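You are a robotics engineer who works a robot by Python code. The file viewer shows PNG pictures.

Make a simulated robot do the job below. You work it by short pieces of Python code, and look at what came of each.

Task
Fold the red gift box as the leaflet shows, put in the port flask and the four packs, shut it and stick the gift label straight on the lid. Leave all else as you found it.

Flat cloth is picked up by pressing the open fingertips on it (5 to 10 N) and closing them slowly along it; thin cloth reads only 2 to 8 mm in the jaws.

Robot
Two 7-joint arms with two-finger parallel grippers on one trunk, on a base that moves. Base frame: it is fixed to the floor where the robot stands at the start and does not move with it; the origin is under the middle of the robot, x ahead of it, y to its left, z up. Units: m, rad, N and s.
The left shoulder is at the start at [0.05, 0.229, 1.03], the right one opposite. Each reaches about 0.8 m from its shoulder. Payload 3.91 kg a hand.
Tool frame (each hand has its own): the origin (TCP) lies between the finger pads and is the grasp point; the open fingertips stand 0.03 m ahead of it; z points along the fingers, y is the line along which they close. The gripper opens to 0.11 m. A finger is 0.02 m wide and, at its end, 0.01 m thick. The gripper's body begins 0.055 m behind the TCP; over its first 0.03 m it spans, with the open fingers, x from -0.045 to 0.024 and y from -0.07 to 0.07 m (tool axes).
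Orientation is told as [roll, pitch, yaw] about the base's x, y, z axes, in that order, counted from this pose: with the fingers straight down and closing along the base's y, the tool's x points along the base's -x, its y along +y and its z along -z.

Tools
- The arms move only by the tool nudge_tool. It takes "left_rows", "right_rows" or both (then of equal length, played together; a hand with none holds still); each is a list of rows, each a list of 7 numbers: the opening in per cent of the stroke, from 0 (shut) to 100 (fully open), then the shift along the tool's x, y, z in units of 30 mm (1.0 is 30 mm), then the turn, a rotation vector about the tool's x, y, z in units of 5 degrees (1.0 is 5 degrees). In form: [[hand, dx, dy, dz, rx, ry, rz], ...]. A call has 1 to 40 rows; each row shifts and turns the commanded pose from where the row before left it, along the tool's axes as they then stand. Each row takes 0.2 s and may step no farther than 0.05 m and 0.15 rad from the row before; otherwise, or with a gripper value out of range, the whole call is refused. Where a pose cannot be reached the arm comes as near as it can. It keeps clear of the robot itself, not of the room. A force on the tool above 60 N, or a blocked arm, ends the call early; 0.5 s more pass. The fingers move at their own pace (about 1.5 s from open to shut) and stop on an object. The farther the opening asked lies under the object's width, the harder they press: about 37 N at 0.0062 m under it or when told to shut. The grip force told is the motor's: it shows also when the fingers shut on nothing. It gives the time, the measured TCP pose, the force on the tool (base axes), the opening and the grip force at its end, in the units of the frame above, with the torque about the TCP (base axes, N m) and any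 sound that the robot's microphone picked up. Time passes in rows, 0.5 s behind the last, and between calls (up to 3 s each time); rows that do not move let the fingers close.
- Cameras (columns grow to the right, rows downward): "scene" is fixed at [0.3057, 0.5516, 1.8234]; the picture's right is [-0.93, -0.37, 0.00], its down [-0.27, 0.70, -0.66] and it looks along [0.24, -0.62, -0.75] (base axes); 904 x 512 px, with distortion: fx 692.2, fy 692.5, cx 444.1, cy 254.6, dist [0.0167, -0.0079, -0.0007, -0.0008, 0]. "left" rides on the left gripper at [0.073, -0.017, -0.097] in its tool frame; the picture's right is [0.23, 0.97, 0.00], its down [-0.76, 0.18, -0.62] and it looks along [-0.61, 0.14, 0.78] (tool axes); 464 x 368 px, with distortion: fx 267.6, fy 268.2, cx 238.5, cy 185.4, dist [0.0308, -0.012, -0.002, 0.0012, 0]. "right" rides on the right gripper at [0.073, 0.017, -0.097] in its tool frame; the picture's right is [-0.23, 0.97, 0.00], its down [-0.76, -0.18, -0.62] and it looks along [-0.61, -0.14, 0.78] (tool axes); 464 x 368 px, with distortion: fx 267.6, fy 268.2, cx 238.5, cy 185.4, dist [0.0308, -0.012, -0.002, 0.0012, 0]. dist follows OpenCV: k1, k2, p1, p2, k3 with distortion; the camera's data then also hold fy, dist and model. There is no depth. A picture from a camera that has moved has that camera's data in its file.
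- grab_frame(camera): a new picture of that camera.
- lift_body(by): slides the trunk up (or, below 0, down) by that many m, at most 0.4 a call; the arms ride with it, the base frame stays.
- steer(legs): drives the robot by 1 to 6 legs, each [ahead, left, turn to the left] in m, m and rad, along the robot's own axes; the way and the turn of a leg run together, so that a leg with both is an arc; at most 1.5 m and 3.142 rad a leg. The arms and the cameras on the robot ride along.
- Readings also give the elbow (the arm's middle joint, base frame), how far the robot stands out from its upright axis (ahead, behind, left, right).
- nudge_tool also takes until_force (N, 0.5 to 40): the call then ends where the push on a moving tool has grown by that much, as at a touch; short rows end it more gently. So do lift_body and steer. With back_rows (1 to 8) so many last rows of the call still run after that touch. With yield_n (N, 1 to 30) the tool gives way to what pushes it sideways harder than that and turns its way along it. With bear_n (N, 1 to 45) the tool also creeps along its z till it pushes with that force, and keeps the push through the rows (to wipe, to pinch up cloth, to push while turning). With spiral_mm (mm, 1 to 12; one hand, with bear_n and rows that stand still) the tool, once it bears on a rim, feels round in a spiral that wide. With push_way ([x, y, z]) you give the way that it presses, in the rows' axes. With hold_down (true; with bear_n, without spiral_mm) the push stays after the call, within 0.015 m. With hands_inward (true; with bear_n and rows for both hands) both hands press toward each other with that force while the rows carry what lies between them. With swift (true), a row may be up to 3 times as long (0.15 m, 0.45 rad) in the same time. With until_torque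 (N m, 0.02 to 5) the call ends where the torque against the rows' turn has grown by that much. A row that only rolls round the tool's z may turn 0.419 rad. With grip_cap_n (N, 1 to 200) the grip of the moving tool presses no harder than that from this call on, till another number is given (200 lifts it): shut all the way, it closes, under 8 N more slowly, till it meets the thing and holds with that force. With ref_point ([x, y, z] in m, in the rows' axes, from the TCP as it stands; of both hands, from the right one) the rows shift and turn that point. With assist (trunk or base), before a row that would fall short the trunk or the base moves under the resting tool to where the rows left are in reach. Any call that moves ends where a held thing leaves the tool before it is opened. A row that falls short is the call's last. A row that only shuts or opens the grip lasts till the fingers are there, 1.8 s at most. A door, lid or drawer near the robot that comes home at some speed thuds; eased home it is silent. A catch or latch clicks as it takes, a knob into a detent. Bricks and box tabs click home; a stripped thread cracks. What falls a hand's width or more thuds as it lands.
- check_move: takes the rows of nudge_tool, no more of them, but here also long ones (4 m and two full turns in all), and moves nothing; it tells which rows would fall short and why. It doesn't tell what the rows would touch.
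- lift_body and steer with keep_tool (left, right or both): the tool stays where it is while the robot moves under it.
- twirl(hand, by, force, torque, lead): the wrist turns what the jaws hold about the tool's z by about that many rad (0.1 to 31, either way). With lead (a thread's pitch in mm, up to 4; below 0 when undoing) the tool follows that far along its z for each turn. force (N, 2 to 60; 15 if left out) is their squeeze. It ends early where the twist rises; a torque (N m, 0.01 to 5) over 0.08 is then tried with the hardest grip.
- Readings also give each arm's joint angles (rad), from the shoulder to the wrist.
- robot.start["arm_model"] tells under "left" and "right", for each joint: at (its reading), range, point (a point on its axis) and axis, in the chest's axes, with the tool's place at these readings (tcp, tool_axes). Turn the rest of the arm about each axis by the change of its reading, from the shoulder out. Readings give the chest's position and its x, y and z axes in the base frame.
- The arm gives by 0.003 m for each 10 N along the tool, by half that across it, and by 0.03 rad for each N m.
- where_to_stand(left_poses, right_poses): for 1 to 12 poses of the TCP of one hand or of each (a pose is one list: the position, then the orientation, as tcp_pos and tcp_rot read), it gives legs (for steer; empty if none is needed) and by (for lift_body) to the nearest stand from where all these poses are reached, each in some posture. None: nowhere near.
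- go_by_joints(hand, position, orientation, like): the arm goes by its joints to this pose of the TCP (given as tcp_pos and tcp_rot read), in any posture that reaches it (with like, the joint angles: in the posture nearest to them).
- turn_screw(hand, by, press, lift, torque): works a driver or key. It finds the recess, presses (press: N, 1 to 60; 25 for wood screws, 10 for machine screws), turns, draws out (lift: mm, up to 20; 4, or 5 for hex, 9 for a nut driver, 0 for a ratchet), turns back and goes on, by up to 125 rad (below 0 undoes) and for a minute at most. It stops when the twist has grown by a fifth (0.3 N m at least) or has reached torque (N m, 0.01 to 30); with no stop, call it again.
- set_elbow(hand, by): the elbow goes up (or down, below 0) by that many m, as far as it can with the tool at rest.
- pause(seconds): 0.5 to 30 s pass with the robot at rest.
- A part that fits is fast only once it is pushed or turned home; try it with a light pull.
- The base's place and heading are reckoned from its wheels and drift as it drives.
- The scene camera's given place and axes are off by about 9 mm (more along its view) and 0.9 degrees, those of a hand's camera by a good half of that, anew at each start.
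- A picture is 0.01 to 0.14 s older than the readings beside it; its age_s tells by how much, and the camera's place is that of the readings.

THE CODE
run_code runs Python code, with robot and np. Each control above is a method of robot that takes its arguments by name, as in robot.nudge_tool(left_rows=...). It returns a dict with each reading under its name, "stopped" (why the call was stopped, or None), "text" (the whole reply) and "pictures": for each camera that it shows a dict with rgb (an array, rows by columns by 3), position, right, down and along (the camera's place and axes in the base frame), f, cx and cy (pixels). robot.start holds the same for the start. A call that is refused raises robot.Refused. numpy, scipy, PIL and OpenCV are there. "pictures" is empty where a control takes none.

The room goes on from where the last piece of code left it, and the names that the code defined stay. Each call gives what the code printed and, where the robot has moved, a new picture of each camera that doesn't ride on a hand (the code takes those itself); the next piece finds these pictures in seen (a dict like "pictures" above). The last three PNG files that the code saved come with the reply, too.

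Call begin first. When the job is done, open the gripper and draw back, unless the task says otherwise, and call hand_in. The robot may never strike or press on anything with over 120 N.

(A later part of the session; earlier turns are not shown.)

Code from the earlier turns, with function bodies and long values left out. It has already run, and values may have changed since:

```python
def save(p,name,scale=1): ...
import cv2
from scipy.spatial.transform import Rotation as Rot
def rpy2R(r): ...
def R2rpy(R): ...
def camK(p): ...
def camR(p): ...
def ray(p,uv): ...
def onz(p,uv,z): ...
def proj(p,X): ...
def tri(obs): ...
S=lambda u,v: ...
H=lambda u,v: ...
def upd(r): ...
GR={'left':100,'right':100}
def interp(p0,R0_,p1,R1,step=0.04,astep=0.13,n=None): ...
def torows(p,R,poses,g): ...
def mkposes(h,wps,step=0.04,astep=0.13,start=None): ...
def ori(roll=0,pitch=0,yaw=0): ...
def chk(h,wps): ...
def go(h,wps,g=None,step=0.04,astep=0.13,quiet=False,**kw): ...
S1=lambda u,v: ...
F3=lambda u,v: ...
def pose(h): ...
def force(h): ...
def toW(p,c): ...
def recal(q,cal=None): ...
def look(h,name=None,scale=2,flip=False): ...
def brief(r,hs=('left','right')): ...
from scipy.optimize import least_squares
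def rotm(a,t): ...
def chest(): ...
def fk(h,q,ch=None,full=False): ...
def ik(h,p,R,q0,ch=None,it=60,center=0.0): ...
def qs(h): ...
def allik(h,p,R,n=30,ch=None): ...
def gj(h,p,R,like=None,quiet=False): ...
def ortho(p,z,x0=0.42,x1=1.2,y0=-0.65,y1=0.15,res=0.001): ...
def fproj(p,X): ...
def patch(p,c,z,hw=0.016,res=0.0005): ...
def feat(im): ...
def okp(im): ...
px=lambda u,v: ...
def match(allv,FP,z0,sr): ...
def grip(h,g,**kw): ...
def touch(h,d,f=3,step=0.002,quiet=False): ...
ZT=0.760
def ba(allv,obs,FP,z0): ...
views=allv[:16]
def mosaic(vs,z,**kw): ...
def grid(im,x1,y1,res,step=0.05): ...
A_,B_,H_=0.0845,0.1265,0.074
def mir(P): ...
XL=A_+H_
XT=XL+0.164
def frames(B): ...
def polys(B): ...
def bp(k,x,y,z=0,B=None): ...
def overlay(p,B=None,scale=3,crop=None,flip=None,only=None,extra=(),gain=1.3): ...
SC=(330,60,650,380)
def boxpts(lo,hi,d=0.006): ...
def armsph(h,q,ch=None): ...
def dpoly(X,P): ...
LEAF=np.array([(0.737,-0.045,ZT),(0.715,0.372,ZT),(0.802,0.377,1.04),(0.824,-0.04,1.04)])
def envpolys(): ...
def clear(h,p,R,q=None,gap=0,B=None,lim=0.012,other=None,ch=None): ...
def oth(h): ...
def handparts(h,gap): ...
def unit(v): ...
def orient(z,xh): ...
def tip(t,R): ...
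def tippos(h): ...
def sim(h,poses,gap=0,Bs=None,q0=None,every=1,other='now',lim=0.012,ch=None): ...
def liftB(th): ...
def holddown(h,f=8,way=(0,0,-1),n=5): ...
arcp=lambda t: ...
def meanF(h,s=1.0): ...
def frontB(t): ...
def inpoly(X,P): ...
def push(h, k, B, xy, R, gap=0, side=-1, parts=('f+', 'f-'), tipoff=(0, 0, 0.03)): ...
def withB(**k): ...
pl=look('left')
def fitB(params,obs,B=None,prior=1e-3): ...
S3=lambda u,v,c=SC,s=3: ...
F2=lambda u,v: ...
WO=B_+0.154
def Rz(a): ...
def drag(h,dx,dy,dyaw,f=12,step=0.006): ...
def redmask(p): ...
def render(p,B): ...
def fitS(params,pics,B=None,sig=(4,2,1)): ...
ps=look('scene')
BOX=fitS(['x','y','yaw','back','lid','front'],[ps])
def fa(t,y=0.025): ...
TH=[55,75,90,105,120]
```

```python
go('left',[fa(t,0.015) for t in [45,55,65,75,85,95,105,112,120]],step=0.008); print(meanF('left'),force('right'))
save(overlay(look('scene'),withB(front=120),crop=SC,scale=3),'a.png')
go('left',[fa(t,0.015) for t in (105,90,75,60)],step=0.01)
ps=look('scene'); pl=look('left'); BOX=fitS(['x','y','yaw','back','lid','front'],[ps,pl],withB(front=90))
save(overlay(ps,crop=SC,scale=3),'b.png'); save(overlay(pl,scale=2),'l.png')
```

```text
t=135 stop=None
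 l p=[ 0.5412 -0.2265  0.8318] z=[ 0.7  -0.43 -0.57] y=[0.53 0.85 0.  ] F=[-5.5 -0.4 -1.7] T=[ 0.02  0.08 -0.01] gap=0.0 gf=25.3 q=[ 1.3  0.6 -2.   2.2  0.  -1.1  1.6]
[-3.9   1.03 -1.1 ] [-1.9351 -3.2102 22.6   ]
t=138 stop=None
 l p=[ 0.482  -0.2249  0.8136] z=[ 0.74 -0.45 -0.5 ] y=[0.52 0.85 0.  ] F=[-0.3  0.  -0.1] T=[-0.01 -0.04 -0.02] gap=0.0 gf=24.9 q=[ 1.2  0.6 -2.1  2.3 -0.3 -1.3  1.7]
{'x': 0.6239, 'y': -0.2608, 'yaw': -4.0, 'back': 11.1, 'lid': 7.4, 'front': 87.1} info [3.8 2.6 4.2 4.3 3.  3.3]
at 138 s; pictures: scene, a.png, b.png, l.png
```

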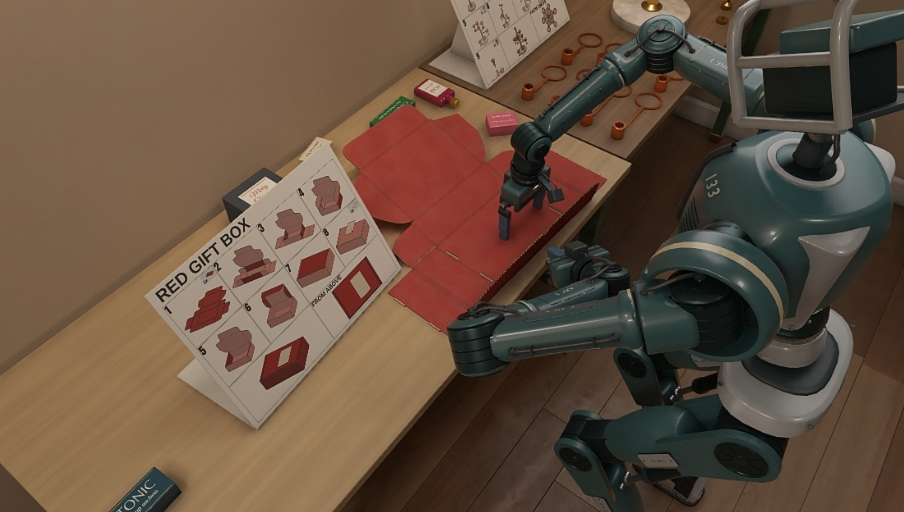

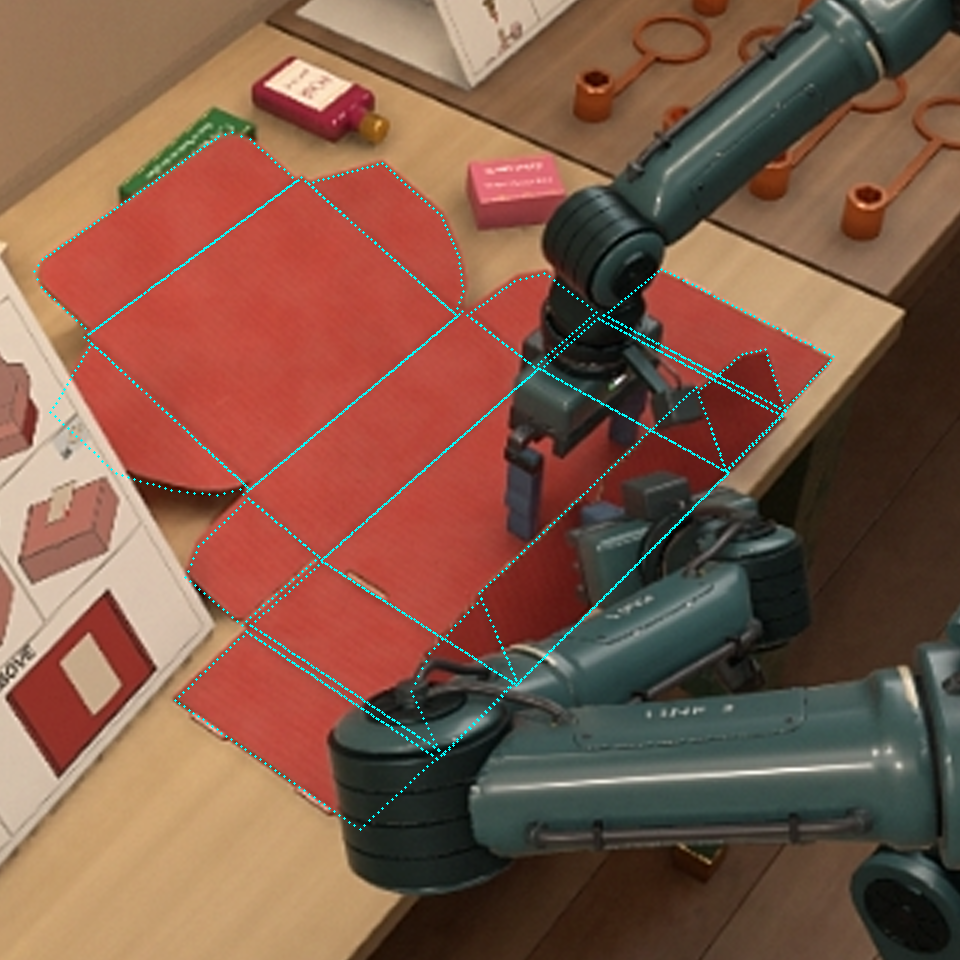

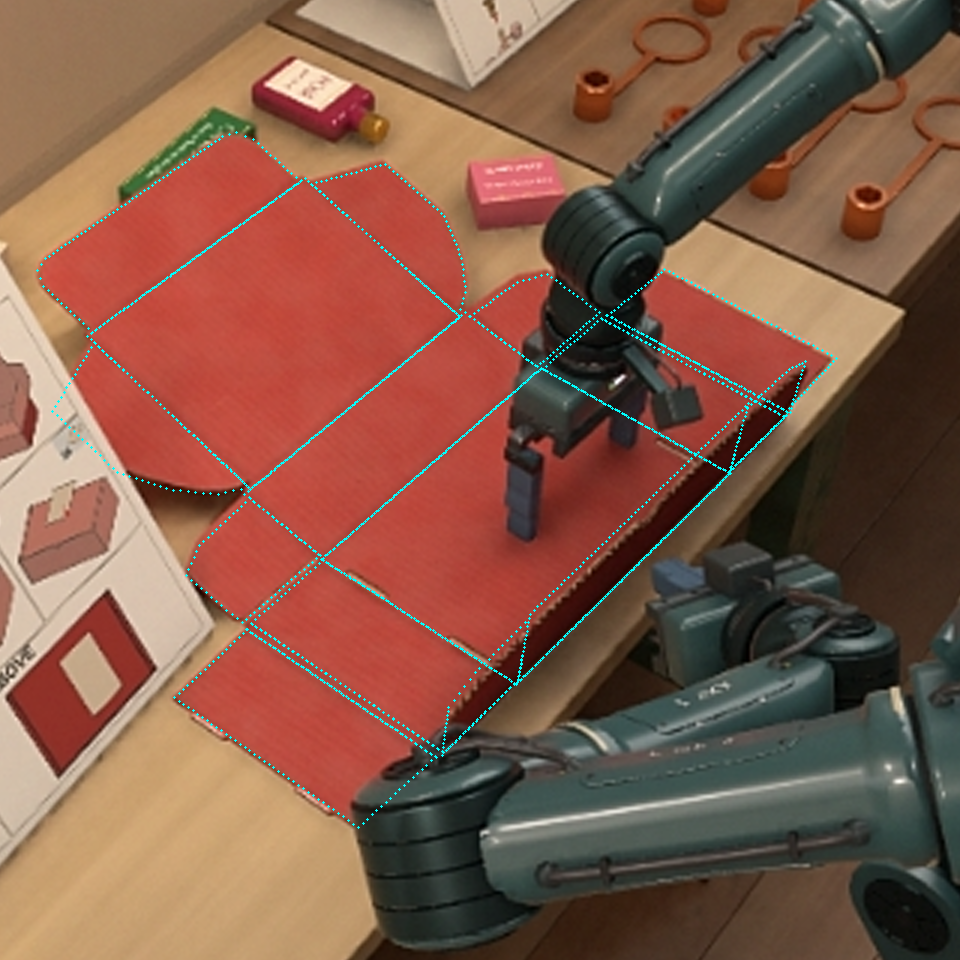

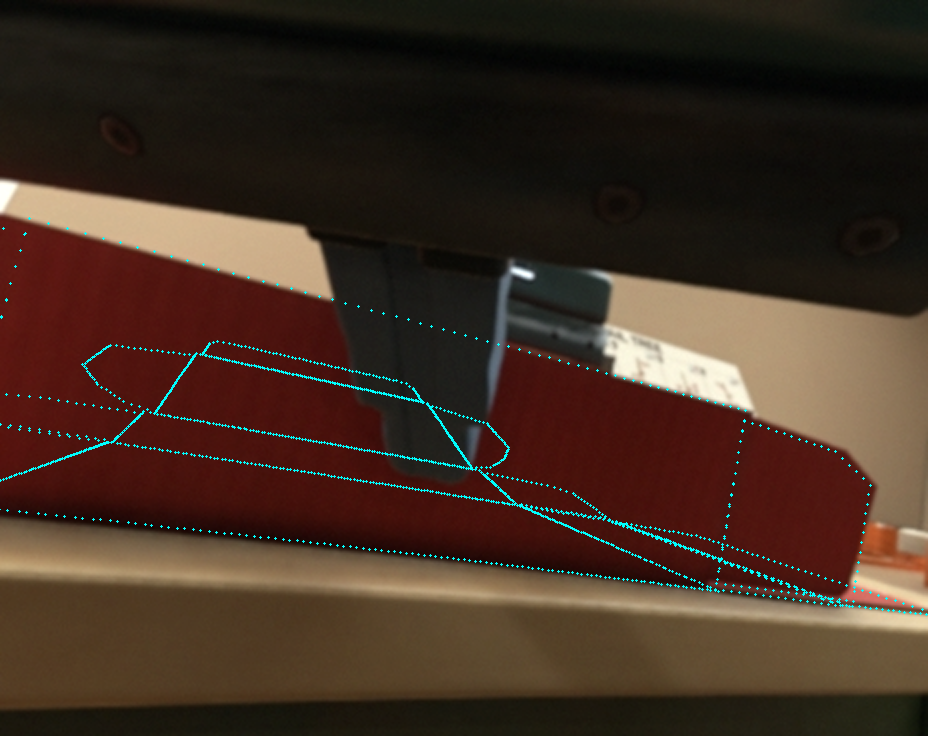

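```python
go('left',[fa(t,0.015) for t in [80,90,100,110,118,125]],step=0.008)
go('left',[fa(t,0.015) for t in (105,90,75,60)],step=0.01)
ps=look('scene'); pl=look('left'); BOX=fitS(['x','y','yaw','front'],[ps,pl],withB(front=90))
lw=[((0.49,-0.17,0.88),ori(0,-20,-32)),((0.52,-0.05,0.95),ori(0,0,-30))]
sim('left',mkposes('left',lw),every=2); go('left',lw)
drag('right',-0.062,0,4.5,f=14)
ps=look('scene'); BOX=fitS(['x','y','yaw','back','lid'],[ps])
save(overlay(ps,crop=SC,scale=3),'b.png')
```

```text
t=141 stop=None
 l p=[ 0.545  -0.2288  0.8287] z=[ 0.69 -0.44 -0.58] y=[ 0.53  0.85 -0.01] F=[-4.7  0.6 -0.8] T=[ 0.04  0.09 -0.01] gap=0.0 gf=25.2 q=[ 1.3  0.6 -2.   2.2  0.  -1.1  1.6]
t=143 stop=None
 l p=[ 0.4821 -0.2229  0.8165] z=[ 0.73 -0.45 -0.51] y=[0.53 0.85 0.  ] F=[-0.2  0.6 -0.5] T=[0.   0.02 0.02] gap=0.0 gf=24.7 q=[ 1.2  0.6 -2.1  2.3 -0.3 -1.3  1.7]
{'x': 0.6258, 'y': -0.2595, 'yaw': -3.8, 'front': 85.7} info [4.  2.5 4.1 2.6]
0 [ 0.483 -0.214  0.827]  j4 0.13 {}
2 [ 0.486 -0.196  0.848]  j4 0.10 {}
4 [ 0.489 -0.179  0.869]  j4 0.14 {}
6 [ 0.498 -0.14   0.898]  j4 0.22 {}
8 [ 0.512 -0.08   0.932]  j4 0.33 {}
9 [ 0.52 -0.05  0.95]  j4 0.41 {}
t=146 stop=None
 l p=[ 0.5208 -0.0519  0.9477] z=[-0. -0. -1.] y=[ 0.51  0.86 -0.  ] F=[ 0.8 -0.3  0.9] T=[ 0.04  0.01 -0.04] gap=0.0 gf=25.5 q=[ 1.9  0.9 -1.9  2.1  1.7 -1.5  0.6]
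t=148 stop=None
 r p=[ 0.5539 -0.3009  0.7933] z=[ 0.01  0.   -1.  ] y=[-0.01  1.    0.  ] F=[ 5.2  0.7 13.5] T=[-0.15 -0.02 -0.14] gap=0.1094 gf=0.1 q=[ 1.6  0.3 -2.1  1.7  1.6 -1.1  1.4]
{'x': 0.566, 'y': -0.2583, 'yaw': -0.7, 'back': 13.4, 'lid': 4.1} info [2.  1.7 2.9 5.2 3.8]
at 148 s; pictures: scene, b.png
```

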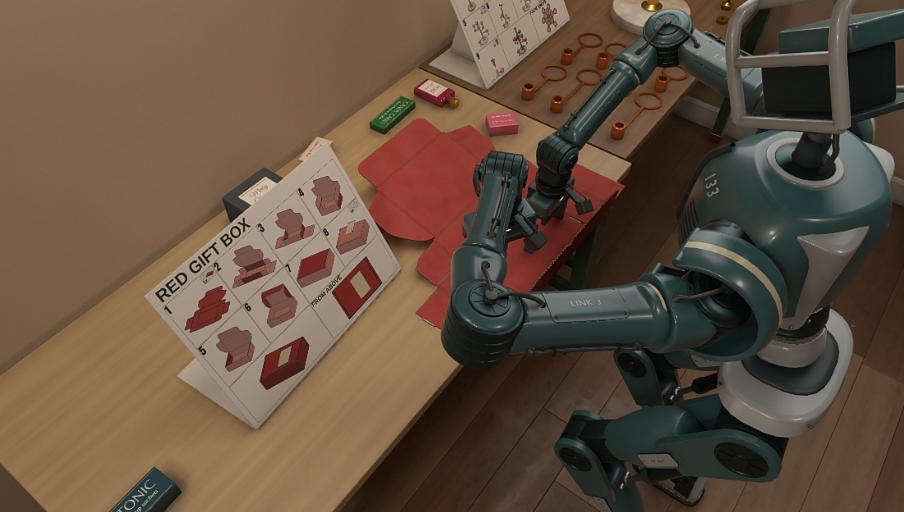

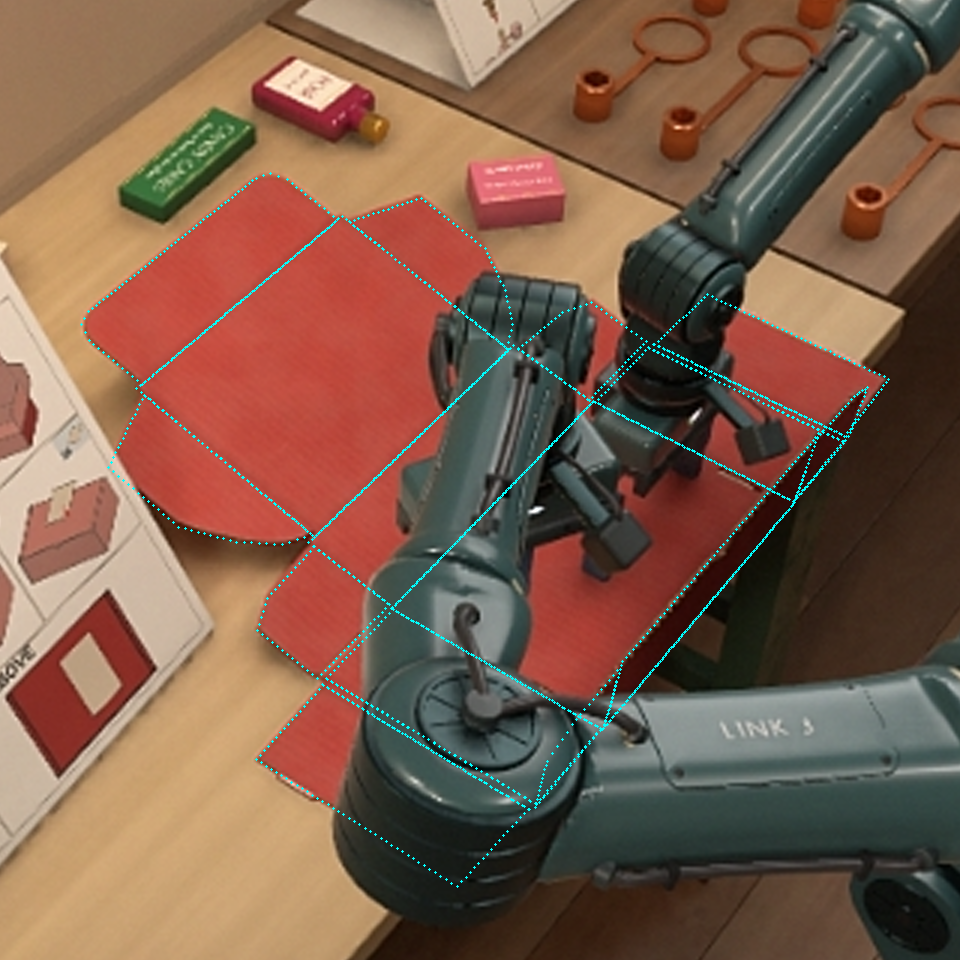

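```python
def zoom(p,c,hw=40,s=6,flip=None):
    u,v=np.round(fproj(p,c)[0]).astype(int); im=cv2.copyMakeBorder(p['rgb'],hw,hw,hw,hw,0)[v:v+2*hw,u:u+2*hw]
    return im
def cub(c,L,Wd,Hh,yaw,z=ZT):
    R=Rz(yaw); C=np.array([[sx*L/2,sy*Wd/2,0] for sx,sy in((-1,-1),(1,-1),(1,1),(-1,1))])@R.T+[c[0],c[1],z]; T=C+[0,0,Hh]
    return [T]+[np.array([C[i],C[(i+1)%4],T[(i+1)%4],T[i]]) for i in range(4)]
def fitcub(obs,x0,z=ZT):
    # obs: (pic, sx, sy, top, uv); x0: cx,cy,L,W,H,yaw
    def res(x): return np.concatenate([fproj(p,Rz(x[5])@[sx*x[2]/2,sy*x[3]/2,t*x[4]]+[x[0],x[1],z])[0]-uv for p,sx,sy,t,uv in obs])
    s=least_squares(res,x0,x_scale=[.01]*5+[5]); print(np.round(s.x,4),np.round(s.fun,1)); return s.x
v13,v14=views[13],views[14]
IT={}
IT['pink']=fitcub([(v13,1,1,1,F3(1190,697)),(v13,-1,1,1,F3(1376,795)),(v13,1,-1,1,F3(1147,772)),(v13,-1,-1,1,F3(1347,890)),(v13,1,-1,0,F3(1122,808)),(v13,-1,-1,0,F3(1306,918))][:0]+[(v13,1,-1,1,F3(1190,697)),(v13,-1,-1,1,F3(1376,795)),(v13,1,1,1,F3(1147,772)),(v13,-1,1,1,F3(1347,890)),(v13,1,1,0,F3(1122,808)),(v13,-1,1,0,F3(1306,918))],[0.82,-0.55,0.07,0.05,0.03,45])
IT['green']=fitcub([(v13,1,-1,1,F3(713,425)),(v13,-1,-1,1,F3(918,412)),(v13,1,1,1,F3(718,468)),(v13,-1,1,1,F3(938,452)),(v13,1,1,0,F3(722,494)),(v13,-1,1,0,F3(933,476)),(v14,1,-1,1,F3(1009,692)),(v14,1,1,1,F3(1004,746)),(v14,1,1,0,F3(1003,773)),(v14,-1,1,1,F3(1318,808)),(v14,-1,1,0,F3(1309,835))],[1.06,-0.41,0.13,0.045,0.02,90])
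IT['sugar']=fitcub([(v14,1,-1,1,F3(662,573)),(v14,-1,-1,1,F3(795,575)),(v14,1,1,1,F3(655,612)),(v14,-1,1,1,F3(797,616)),(v14,1,1,0,F3(661,659)),(v14,-1,1,0,F3(795,663)),(v13,1,1,0,F3(383,479)),(v13,-1,1,0,F3(518,452)),(v13,-1,1,1,F3(511,404)),(v13,1,1,1,F3(366,431))],[1.09,-0.18,0.08,0.045,0.04,100])
ex=sum([cub(v[:2],*v[2:]) for v in IT.values()],[])
save(overlay(v13,only=[],extra=ex),'a.png'); save(overlay(ps,only=[],extra=ex,crop=(280,60,560,180),scale=5),'b.png')
```

```text
[ 0.8217 -0.5423  0.0699  0.0491  0.0281 44.8439] [ 0.4  0.5  0.3 -0.1 -0.9 -0.5 -0.3 -0.3  0.   0.9  0.5 -0.2]
[ 1.062  -0.4165  0.1317  0.0415  0.0184 92.3829] [-0.  -0.4 -0.   0.2 -1.9 -0.7 -0.9 -0.4 -0.1  0.3 -0.1 -0.1  0.8  0.2 -0.4  0.4  1.   0.8 -0.5  0.   1.1 -0. ]
[  1.0975  -0.1811   0.0853   0.0429   0.0371 105.0832] [-0.9 -0.1  0.2 -0.1  0.   0.   0.9  0.2  0.5  0.1  0.4 -0.   0.1 -0.3 -0.9  0.5 -0.4  0.4  0.1 -0.3]
at 148 s; pictures: a.png, b.png
```

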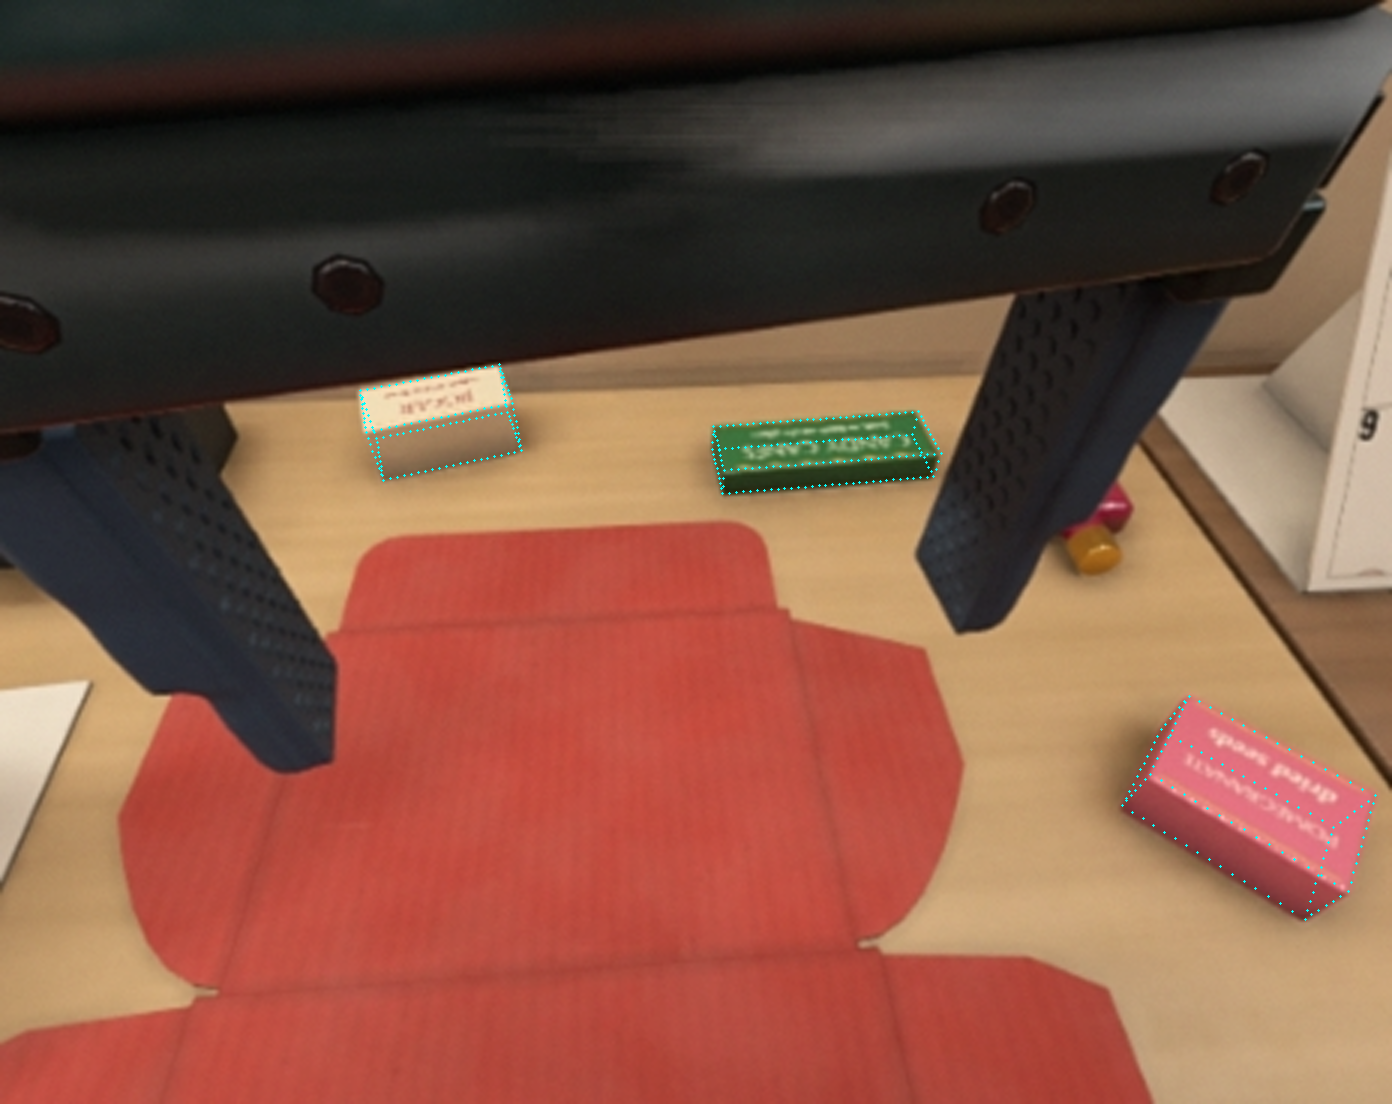

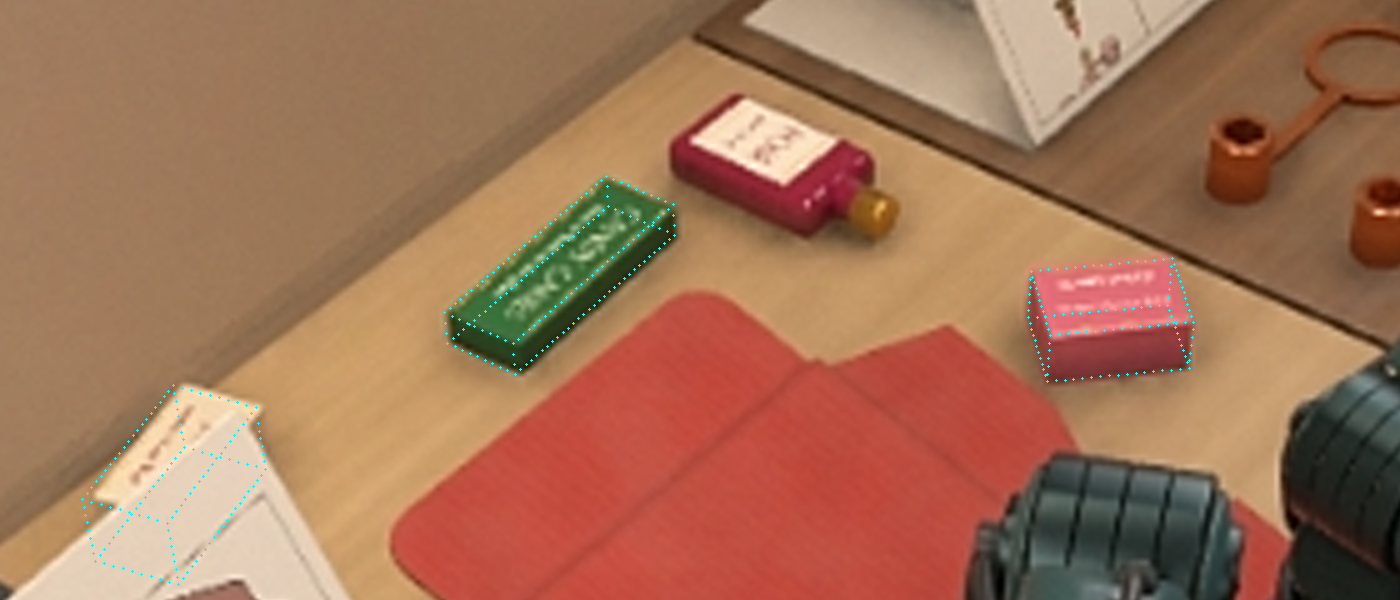

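```python
_env=envpolys
def envpolys():
    E=_env()
    for k,v in IT.items(): E[k]=cub(v[:2],*v[2:])[0]
    return E
def dirv(yaw,inc): a,b=np.radians([yaw,inc]); return np.array([np.cos(a)*np.cos(b),np.sin(a)*np.cos(b),-np.sin(b)])
BOX.update(back=17,lid=0,front=89)
Rr=orient(dirv(72,33),(0,0,1))
P0=push('right','dR',withB(back=15),(XL+0.11,-0.155),Rr); print(P0[0]+0.03*Rr[:,2])
for o in allik('right',*P0,n=25)[:5]: print('   ',round(o[0],2),np.round(o[1],2),o[2],clear('right',*P0,o[1]))
RhL=ori(0,-20,0); holdL=tip((0.558,-0.225,0.7655),RhL)
qL=sim('left',[holdL],gap=0.11,other=None)
for t,l in((90,15),(110,0),(124,0)): print(t,clear('left',*holdL,qL,0.11,withB(back=t,lid=l),lim=0.02))
```

```text
[ 0.8363 -0.4168  0.771 ]
0 [ 0.548 -0.225  0.794]  j3 0.59 {'f+:base': 1, 'f+:table': 2, 'f-:base': 1, 'f-:table': 2}
90 {'f+:base': 1, 'f+:table': 2, 'f-:base': 1, 'f-:table': 2}
110 {'f+:base': 1, 'f+:table': 2, 'f-:base': 1, 'f-:table': 2}
124 {'f+:base': 1, 'f+:table': 2, 'f-:base': 1, 'f-:table': 2, 'body:lid': 0, 'arm:lid': -20, 'arm:tuck': -37, 'arm:dL': 22}
at 148 s; pictures: none, as the robot has not moved
```

```python
go('right',[(pose('right')[0]+[0.01,0,0.06],None),((0.58,-0.32,0.95),None),((0.58,-0.50,1.03),ori(0,0,-30))],step=0.025)
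go('left',[((0.54,-0.12,1.05),ori(0,0,-10))],g=100)
r=upd(robot.lift_body(by=-0.07)); brief(r); print(chest()[0])
ps=look('scene'); pl=look('left'); pr=look('right')
B2=fitS(['x','y','z','yaw','pitch','back','front'],[ps,pl,pr],withB(pitch=17,back=18,z=0.786,x=0.57))
save(overlay(ps,B2,crop=SC,scale=3),'b.png'); save(overlay(pl,B2,scale=2),'l.png'); save(overlay(pr,B2,scale=2),'r.png')
```

```text
t=152 stop=None
 r p=[ 0.5799 -0.5004  1.0224] z=[-0.01  0.   -1.  ] y=[ 0.5   0.87 -0.  ] F=[-1.  -1.   0.9] T=[0.01 0.02 0.01] gap=0.1098 gf=0.0 q=[ 2.1  0.9 -1.9  1.8  1.9 -1.6  1.4]
t=154 stop=None
 l p=[ 0.5352 -0.1219  1.053 ] z=[ 0.   -0.01 -1.  ] y=[ 0.17  0.99 -0.  ] F=[ 0.7  0.4 -0.4] T=[-0.01  0.04 -0.01] gap=0.1097 gf=0.0 q=[ 2.1  0.7 -1.7  1.9  2.  -1.6  1.1]
t=155 stop=None
 l p=[ 0.5352 -0.1222  0.9838] z=[ 0.   -0.01 -1.  ] y=[ 0.17  0.99 -0.  ] F=[0.4 0.2 0. ] T=[ 0.01  0.02 -0.01] gap=0.1097 gf=0.0 q=[ 2.1  0.7 -1.7  1.9  2.  -1.6  1.1]
 r p=[ 0.5793 -0.4991  0.9537] z=[-0.01 -0.   -1.  ] y=[ 0.49  0.87 -0.  ] F=[-0.1 -0.2  0. ] T=[0.01 0.   0.03] gap=0.1098 gf=0.0 q=[ 2.1  0.9 -1.9  1.8  1.9 -1.6  1.4]
[ 0.1372 -0.2496  1.0385]
{'x': 0.5698, 'y': -0.2564, 'z': 0.7874, 'yaw': -0.4, 'pitch': 17.9, 'back': 18.0, 'front': 68.3} info [8.  5.1 3.7 9.7 4.3 6.5 1.7]
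at 155 s; pictures: scene, b.png, l.png, r.png
```

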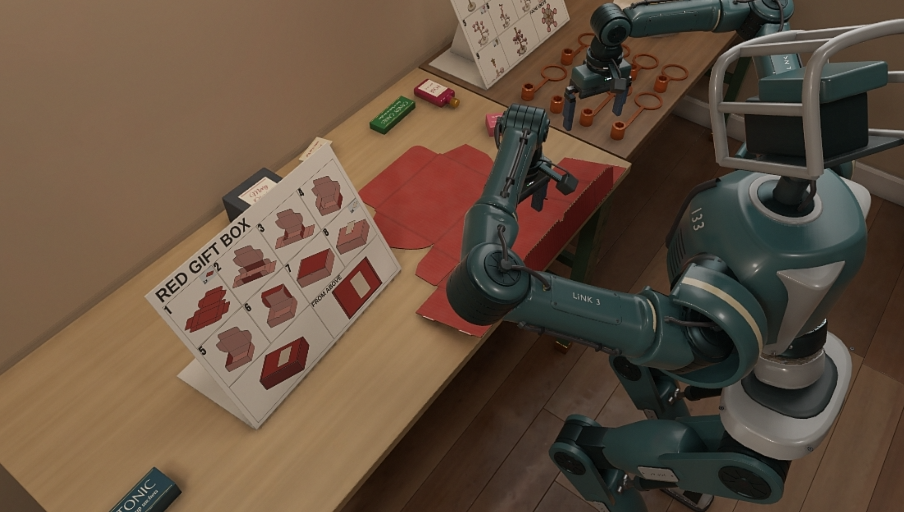

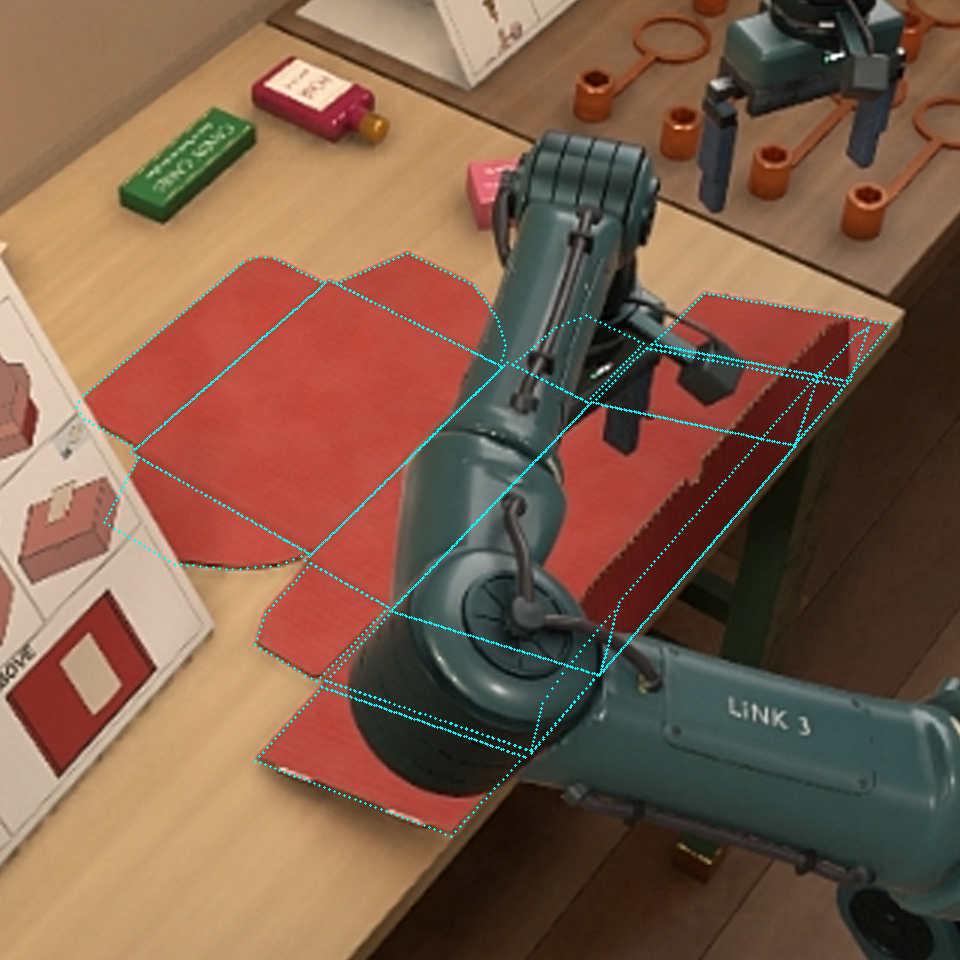

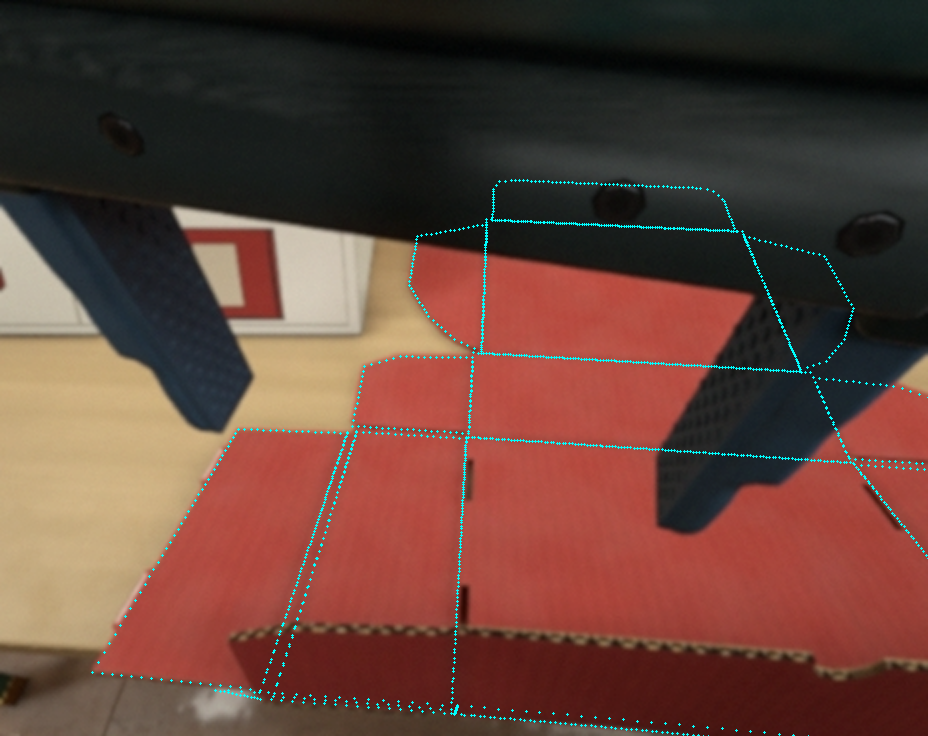

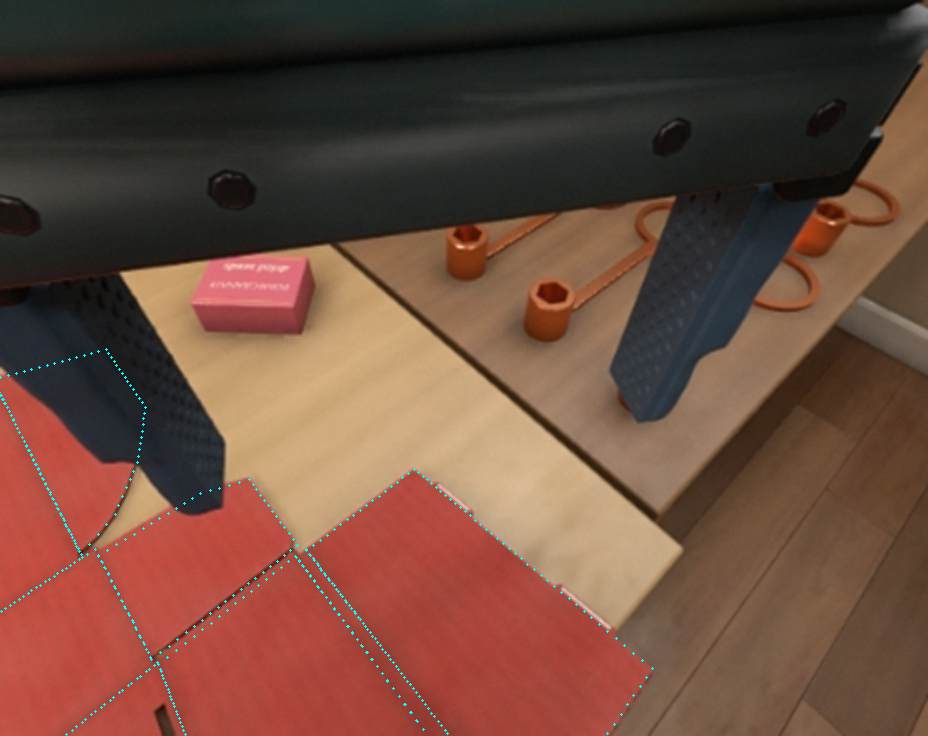

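```python
RhL=ori(0,-22,0)
go('left',[tip((0.575,-0.23,0.93),ori()),tip((0.572,-0.23,0.80),ori())],step=0.03)
go('left',[tip((0.566,-0.23,0.785),ori(0,-5,0)),tip((0.562,-0.23,0.771),RhL)],step=0.005,astep=0.07)
holddown('left',22)
ps=look('scene'); pl=look('left'); pr=look('right')
BOX=fitS(['x','y','yaw','back','lid'],[ps,pl,pr])
save(overlay(ps,crop=SC,scale=3),'b.png'); save(overlay(pr,scale=2),'r.png')
for yaw,inc in((55,30),(45,28),(65,30)):
    Rr=orient(dirv(yaw,inc),(0,0,1))
    P0=push('right','dR',withB(back=BOX['back']-1),(XL+0.10,-0.16),Rr); print(yaw,inc,P0[0]+0.03*Rr[:,2])
    for o in allik('right',*P0,n=20)[:3]: print('   ',round(o[0],2),np.round(o[1],2),o[2],clear('right',*P0,o[1]))
```

```text
t=157 stop=None
 l p=[ 0.5713 -0.2312  0.8284] z=[-0.01  0.   -1.  ] y=[-0.  1.  0.] F=[-0.2  0.1  0.7] T=[-0.02 -0.01  0.  ] gap=0.1097 gf=0.1 q=[ 1.8  0.3 -1.9  1.7  1.8 -1.3  1.3]
t=159 stop=None
 l p=[ 0.5495 -0.23    0.7987] z=[ 0.38 -0.   -0.92] y=[-0.  1. -0.] F=[0.1 0.4 0. ] T=[ 0.02 -0.    0.01] gap=0.1097 gf=0.0 q=[ 1.9  0.2 -2.1  2.   1.2 -1.1  1.9]
t=160 stop=None
 l p=[ 0.5503 -0.2304  0.7947] z=[ 0.39 -0.   -0.92] y=[ 0.  1. -0.] F=[-1.5  4.1 22.8] T=[0.19 0.01 0.  ] gap=0.1097 gf=0.0 q=[ 1.8  0.2 -2.1  2.   1.2 -1.1  1.9]
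{'x': 0.5656, 'y': -0.256, 'yaw': -0.2, 'back': 23.3, 'lid': -9.5} info [5.2 4.6 7.6 7.1 4.1]
55 30 [ 0.8239 -0.4169  0.7737]
    0.9 [ 0.9   0.5  -0.66  0.98 -1.5   0.94 -1.04] [ 0.4168 -0.6152  0.8789] {'f+:dR': 9, 'f+:table': 5, 'f-:dR': 1, 'f-:table': 5, 'body:pink': 7}
    0.79 [ 1.38  0.65 -1.78  0.98 -0.37  0.58 -1.41] [ 0.442  -0.6491  0.9855] {'f+:dR': 9, 'f+:table': 5, 'f-:dR': 1, 'f-:table': 5, 'body:pink': 7}
    0.77 [ 0.82  0.37 -0.34  0.98 -1.78  1.1  -1.05] [ 0.4155 -0.5823  0.8541] {'f+:dR': 9, 'f+:table': 5, 'f-:dR': 1, 'f-:table': 5, 'body:pink': 7}
45 28 [ 0.8245 -0.4169  0.7712]
    1.08 [ 1.21  0.72 -1.49  1.17 -0.92  0.38 -0.96] [ 0.4194 -0.6669  0.9522] {'f+:dR': 9, 'f+:table': 2, 'f-:dR': 0, 'f-:table': 2, 'body:eBR': 8, 'body:pink': 2}
    0.89 [ 0.76  0.49 -0.54  1.17 -1.75  0.81 -0.78] [ 0.3936 -0.614   0.8489] {'f+:dR': 9, 'f+:table': 2, 'f-:dR': 0, 'f-:table': 2, 'body:eBR': 8, 'body:pink': 2}
    0.7 [ 0.68  0.29 -0.19  1.17 -2.02  1.02 -0.86] [ 0.3916 -0.5643  0.8199] {'f+:dR': 9, 'f+:table': 2, 'f-:dR': 0, 'f-:table': 2, 'body:eBR': 8, 'body:pink': 2}
65 30 [ 0.8231 -0.4169  0.7773]
    0.68 [ 1.06  0.46 -0.82  0.71 -1.23  1.09 -1.32] [ 0.4431 -0.6027  0.9123] {'f+:dR': 8, 'f+:table': 9, 'f-:dR': 3, 'f-:table': 9, 'body:pink': 0}
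    0.68 [ 1.37  0.54 -1.76  0.71 -0.31  0.89 -1.57] [ 0.458  -0.6199  0.9794] {'f+:dR': 8, 'f+:table': 9, 'f-:dR': 3, 'f-:table': 9, 'body:pink': 0}
    0.68 [ 0.96  0.29 -0.23  0.71 -1.79  1.3  -1.31] [ 0.4432 -0.5621  0.8825] {'f+:dR': 8, 'f+:table': 9, 'f-:dR': 3, 'f-:table': 9, 'body:pink': 0}
at 161 s; pictures: scene, b.png, r.png
```

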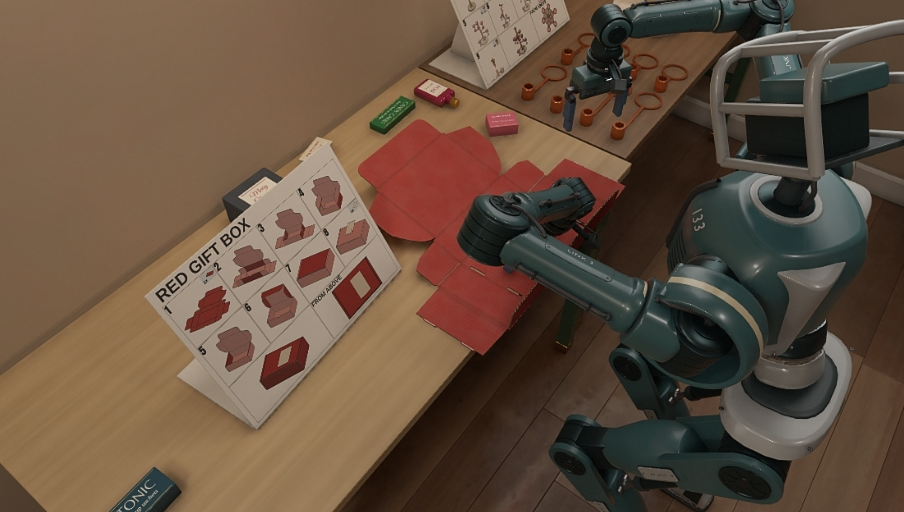

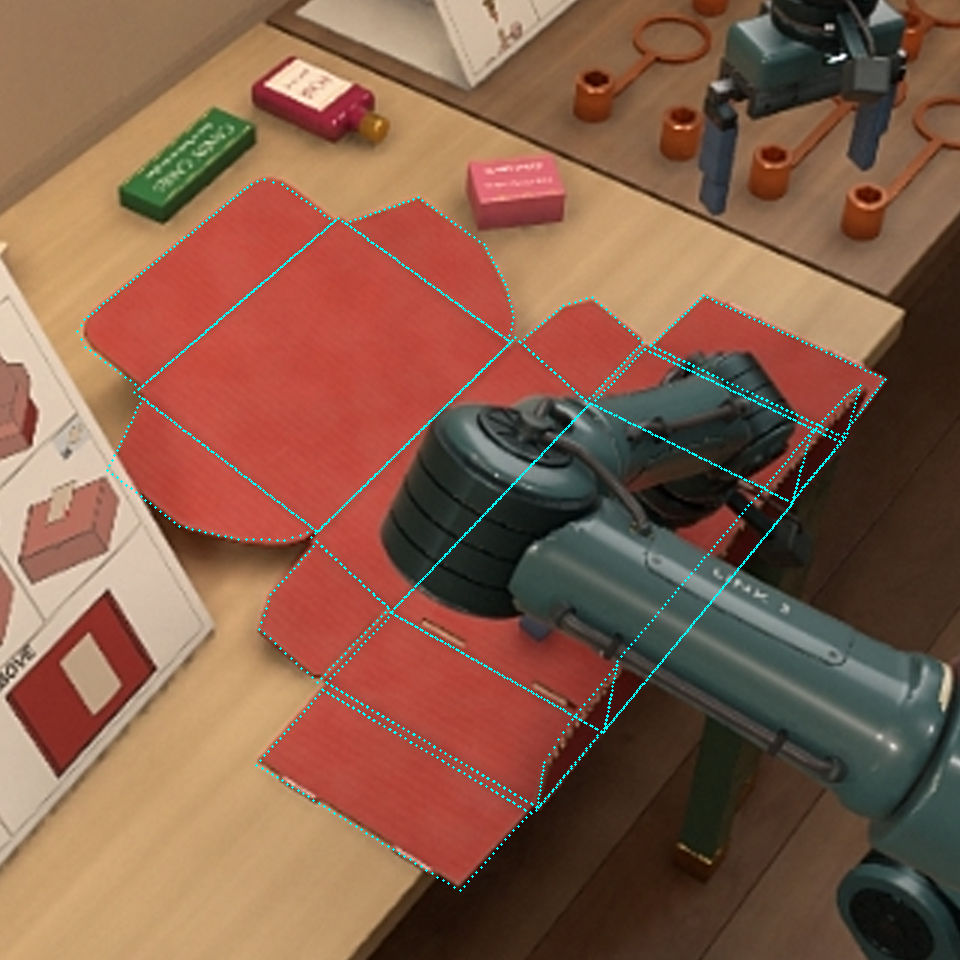

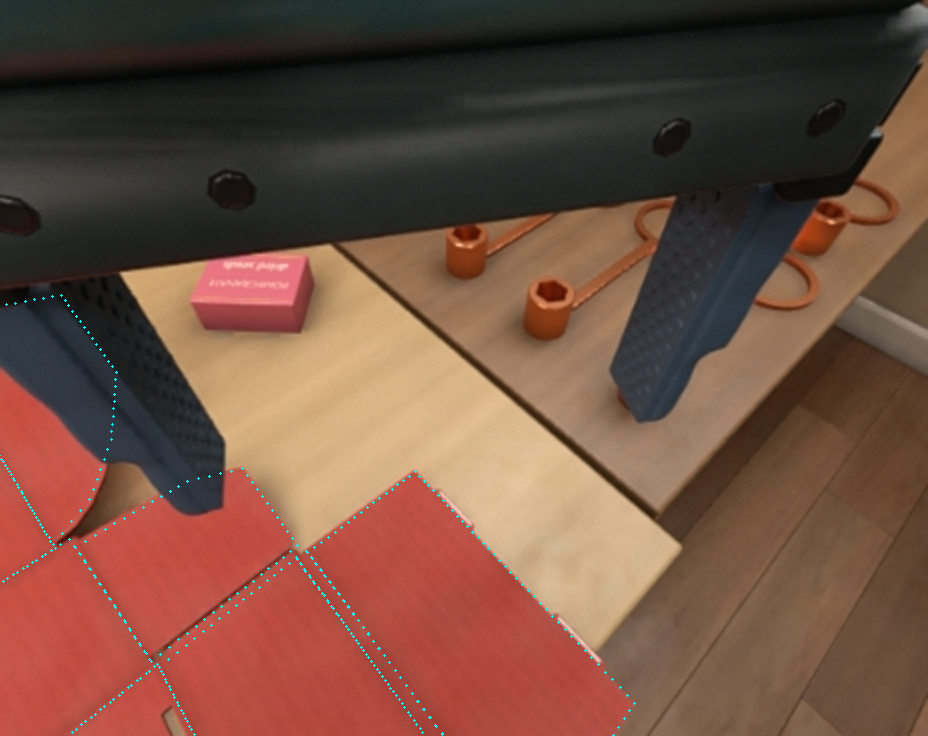

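```python
BOX.update(back=21,lid=-7)
Rr=orient(dirv(58,33),(0,0,1))
pre=tip((0.775,-0.49,0.93),Rr)
q1,e=ik('right',*pre,[1.7,0.65,-1.78,1.1,-0.37,0.8,-1.41],center=0.05); print(q1,e)
def jsim(h,q1,n=7,gap=0):
    q0=qs(h)
    for s in np.linspace(0,1,n):
        q=q0+(q1-q0)*s; p,R=fk(h,q); print(np.round(p,3),clear(h,p,R,q,gap,lim=0.03,other=oth(h)))
jsim('right',q1)
def la(t):
    f=np.clip((t-20)/70,0,1); R=orient(dirv(58+27*f,33-13*f),(0,0,1))
    return push('right','dR',withB(back=t,lid=0),(XL+0.095,-0.155+0.02*min(1,f*3)),R)
ent=[tip((0.795,-0.468,0.83),Rr),tip((0.805,-0.452,0.785),Rr),tip((0.823,-0.423,0.78),Rr)]
q2=sim('right',mkposes('right',ent,start=pre,step=0.03),q0=q1)
TH=[20,30,45,60,75,90,100]; sim('right',[la(t) for t in TH],Bs=[withB(back=t,lid=0) for t in TH],q0=q2)
```

```text
[ 1.8095  0.9262 -1.9298  1.2522 -0.5177  0.8125 -1.1215] 6.5212284543415055e-06
[ 0.578 -0.5    0.953] {}
[ 0.697 -0.516  0.967] {}
[ 0.784 -0.531  1.016] {}
[ 0.823 -0.525  1.065] {}
[ 0.823 -0.502  1.076] {}
[ 0.8   -0.487  1.031] {}
[ 0.762 -0.511  0.946] {}
0 [ 0.767 -0.506  0.921]  j3 0.69 {}
1 [ 0.772 -0.5    0.896]  j3 0.74 {}
2 [ 0.777 -0.495  0.871]  j3 0.79 {}
3 [ 0.782 -0.489  0.846]  j3 0.84 {}
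4 [ 0.787 -0.481  0.824]  j3 0.88 {}
5 [ 0.792 -0.473  0.801]  j3 0.92 {}
6 [ 0.801 -0.459  0.799]  j3 0.94 {'f+:dR': 11, 'f-:dR': 4, 'body:pink': 11}
7 [ 0.81  -0.444  0.796]  j4 0.89 {'f+:dR': 5, 'f+:table': 12, 'f-:dR': 0, 'f-:table': 12, 'body:pink': 10}
0 [ 0.812 -0.433  0.789]  j4 0.87 {'f+:dR': 9, 'f+:table': 5, 'f-:dR': 1, 'f-:table': 5, 'body:pink': 11}
1 [ 0.81  -0.426  0.815]  j4 0.86 {'f+:dR': 9, 'f-:dR': 1}
2 [ 0.796 -0.416  0.857]  j4 0.92 {'f+:dR': 10, 'f-:dR': 1}
3 [ 0.764 -0.418  0.899]  j6 1.05 {'f-:dR': 1}
4 [ 0.718 -0.419  0.928]  j6 1.00 {'f-:dR': 1}
5 [ 0.667 -0.419  0.94 ]  j6 0.97 {'f-:dR': 1}
6 [ 0.636 -0.419  0.941]  j4 0.89 {'f-:dR': 1}
at 161 s; pictures: none, as the robot has not moved
```

```python
grip('right',0)
gj('right',*pre,q1)
go('right',ent[:2],step=0.02)
pr=look('right'); save(overlay(pr,scale=2,flip=False),'r.png'); ps=look('scene'); save(overlay(ps,crop=SC,scale=3),'b.png'); print(force('left'))
```

```text
t=167 stop=None
 r p=[ 0.7612 -0.5119  0.9455] z=[ 0.44  0.71 -0.55] y=[ 0.85 -0.53  0.  ] F=[0.3 0.7 0.4] T=[0.01 0.02 0.  ] gap=0.0 gf=26.8 q=[ 1.8  0.9 -1.9  1.3 -0.5  0.8 -1.1]
t=169 stop=None
 r p=[ 0.7935 -0.4714  0.8024] z=[ 0.45  0.71 -0.55] y=[ 0.85 -0.53  0.  ] F=[ 0.3 -0.4  0.4] T=[0.02 0.01 0.03] gap=0.0 gf=26.4 q=[ 1.4  0.7 -1.8  1.  -0.4  0.7 -1.4]
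[-2.498  4.3   20.9  ]
at 169 s; pictures: scene, r.png, b.png
```

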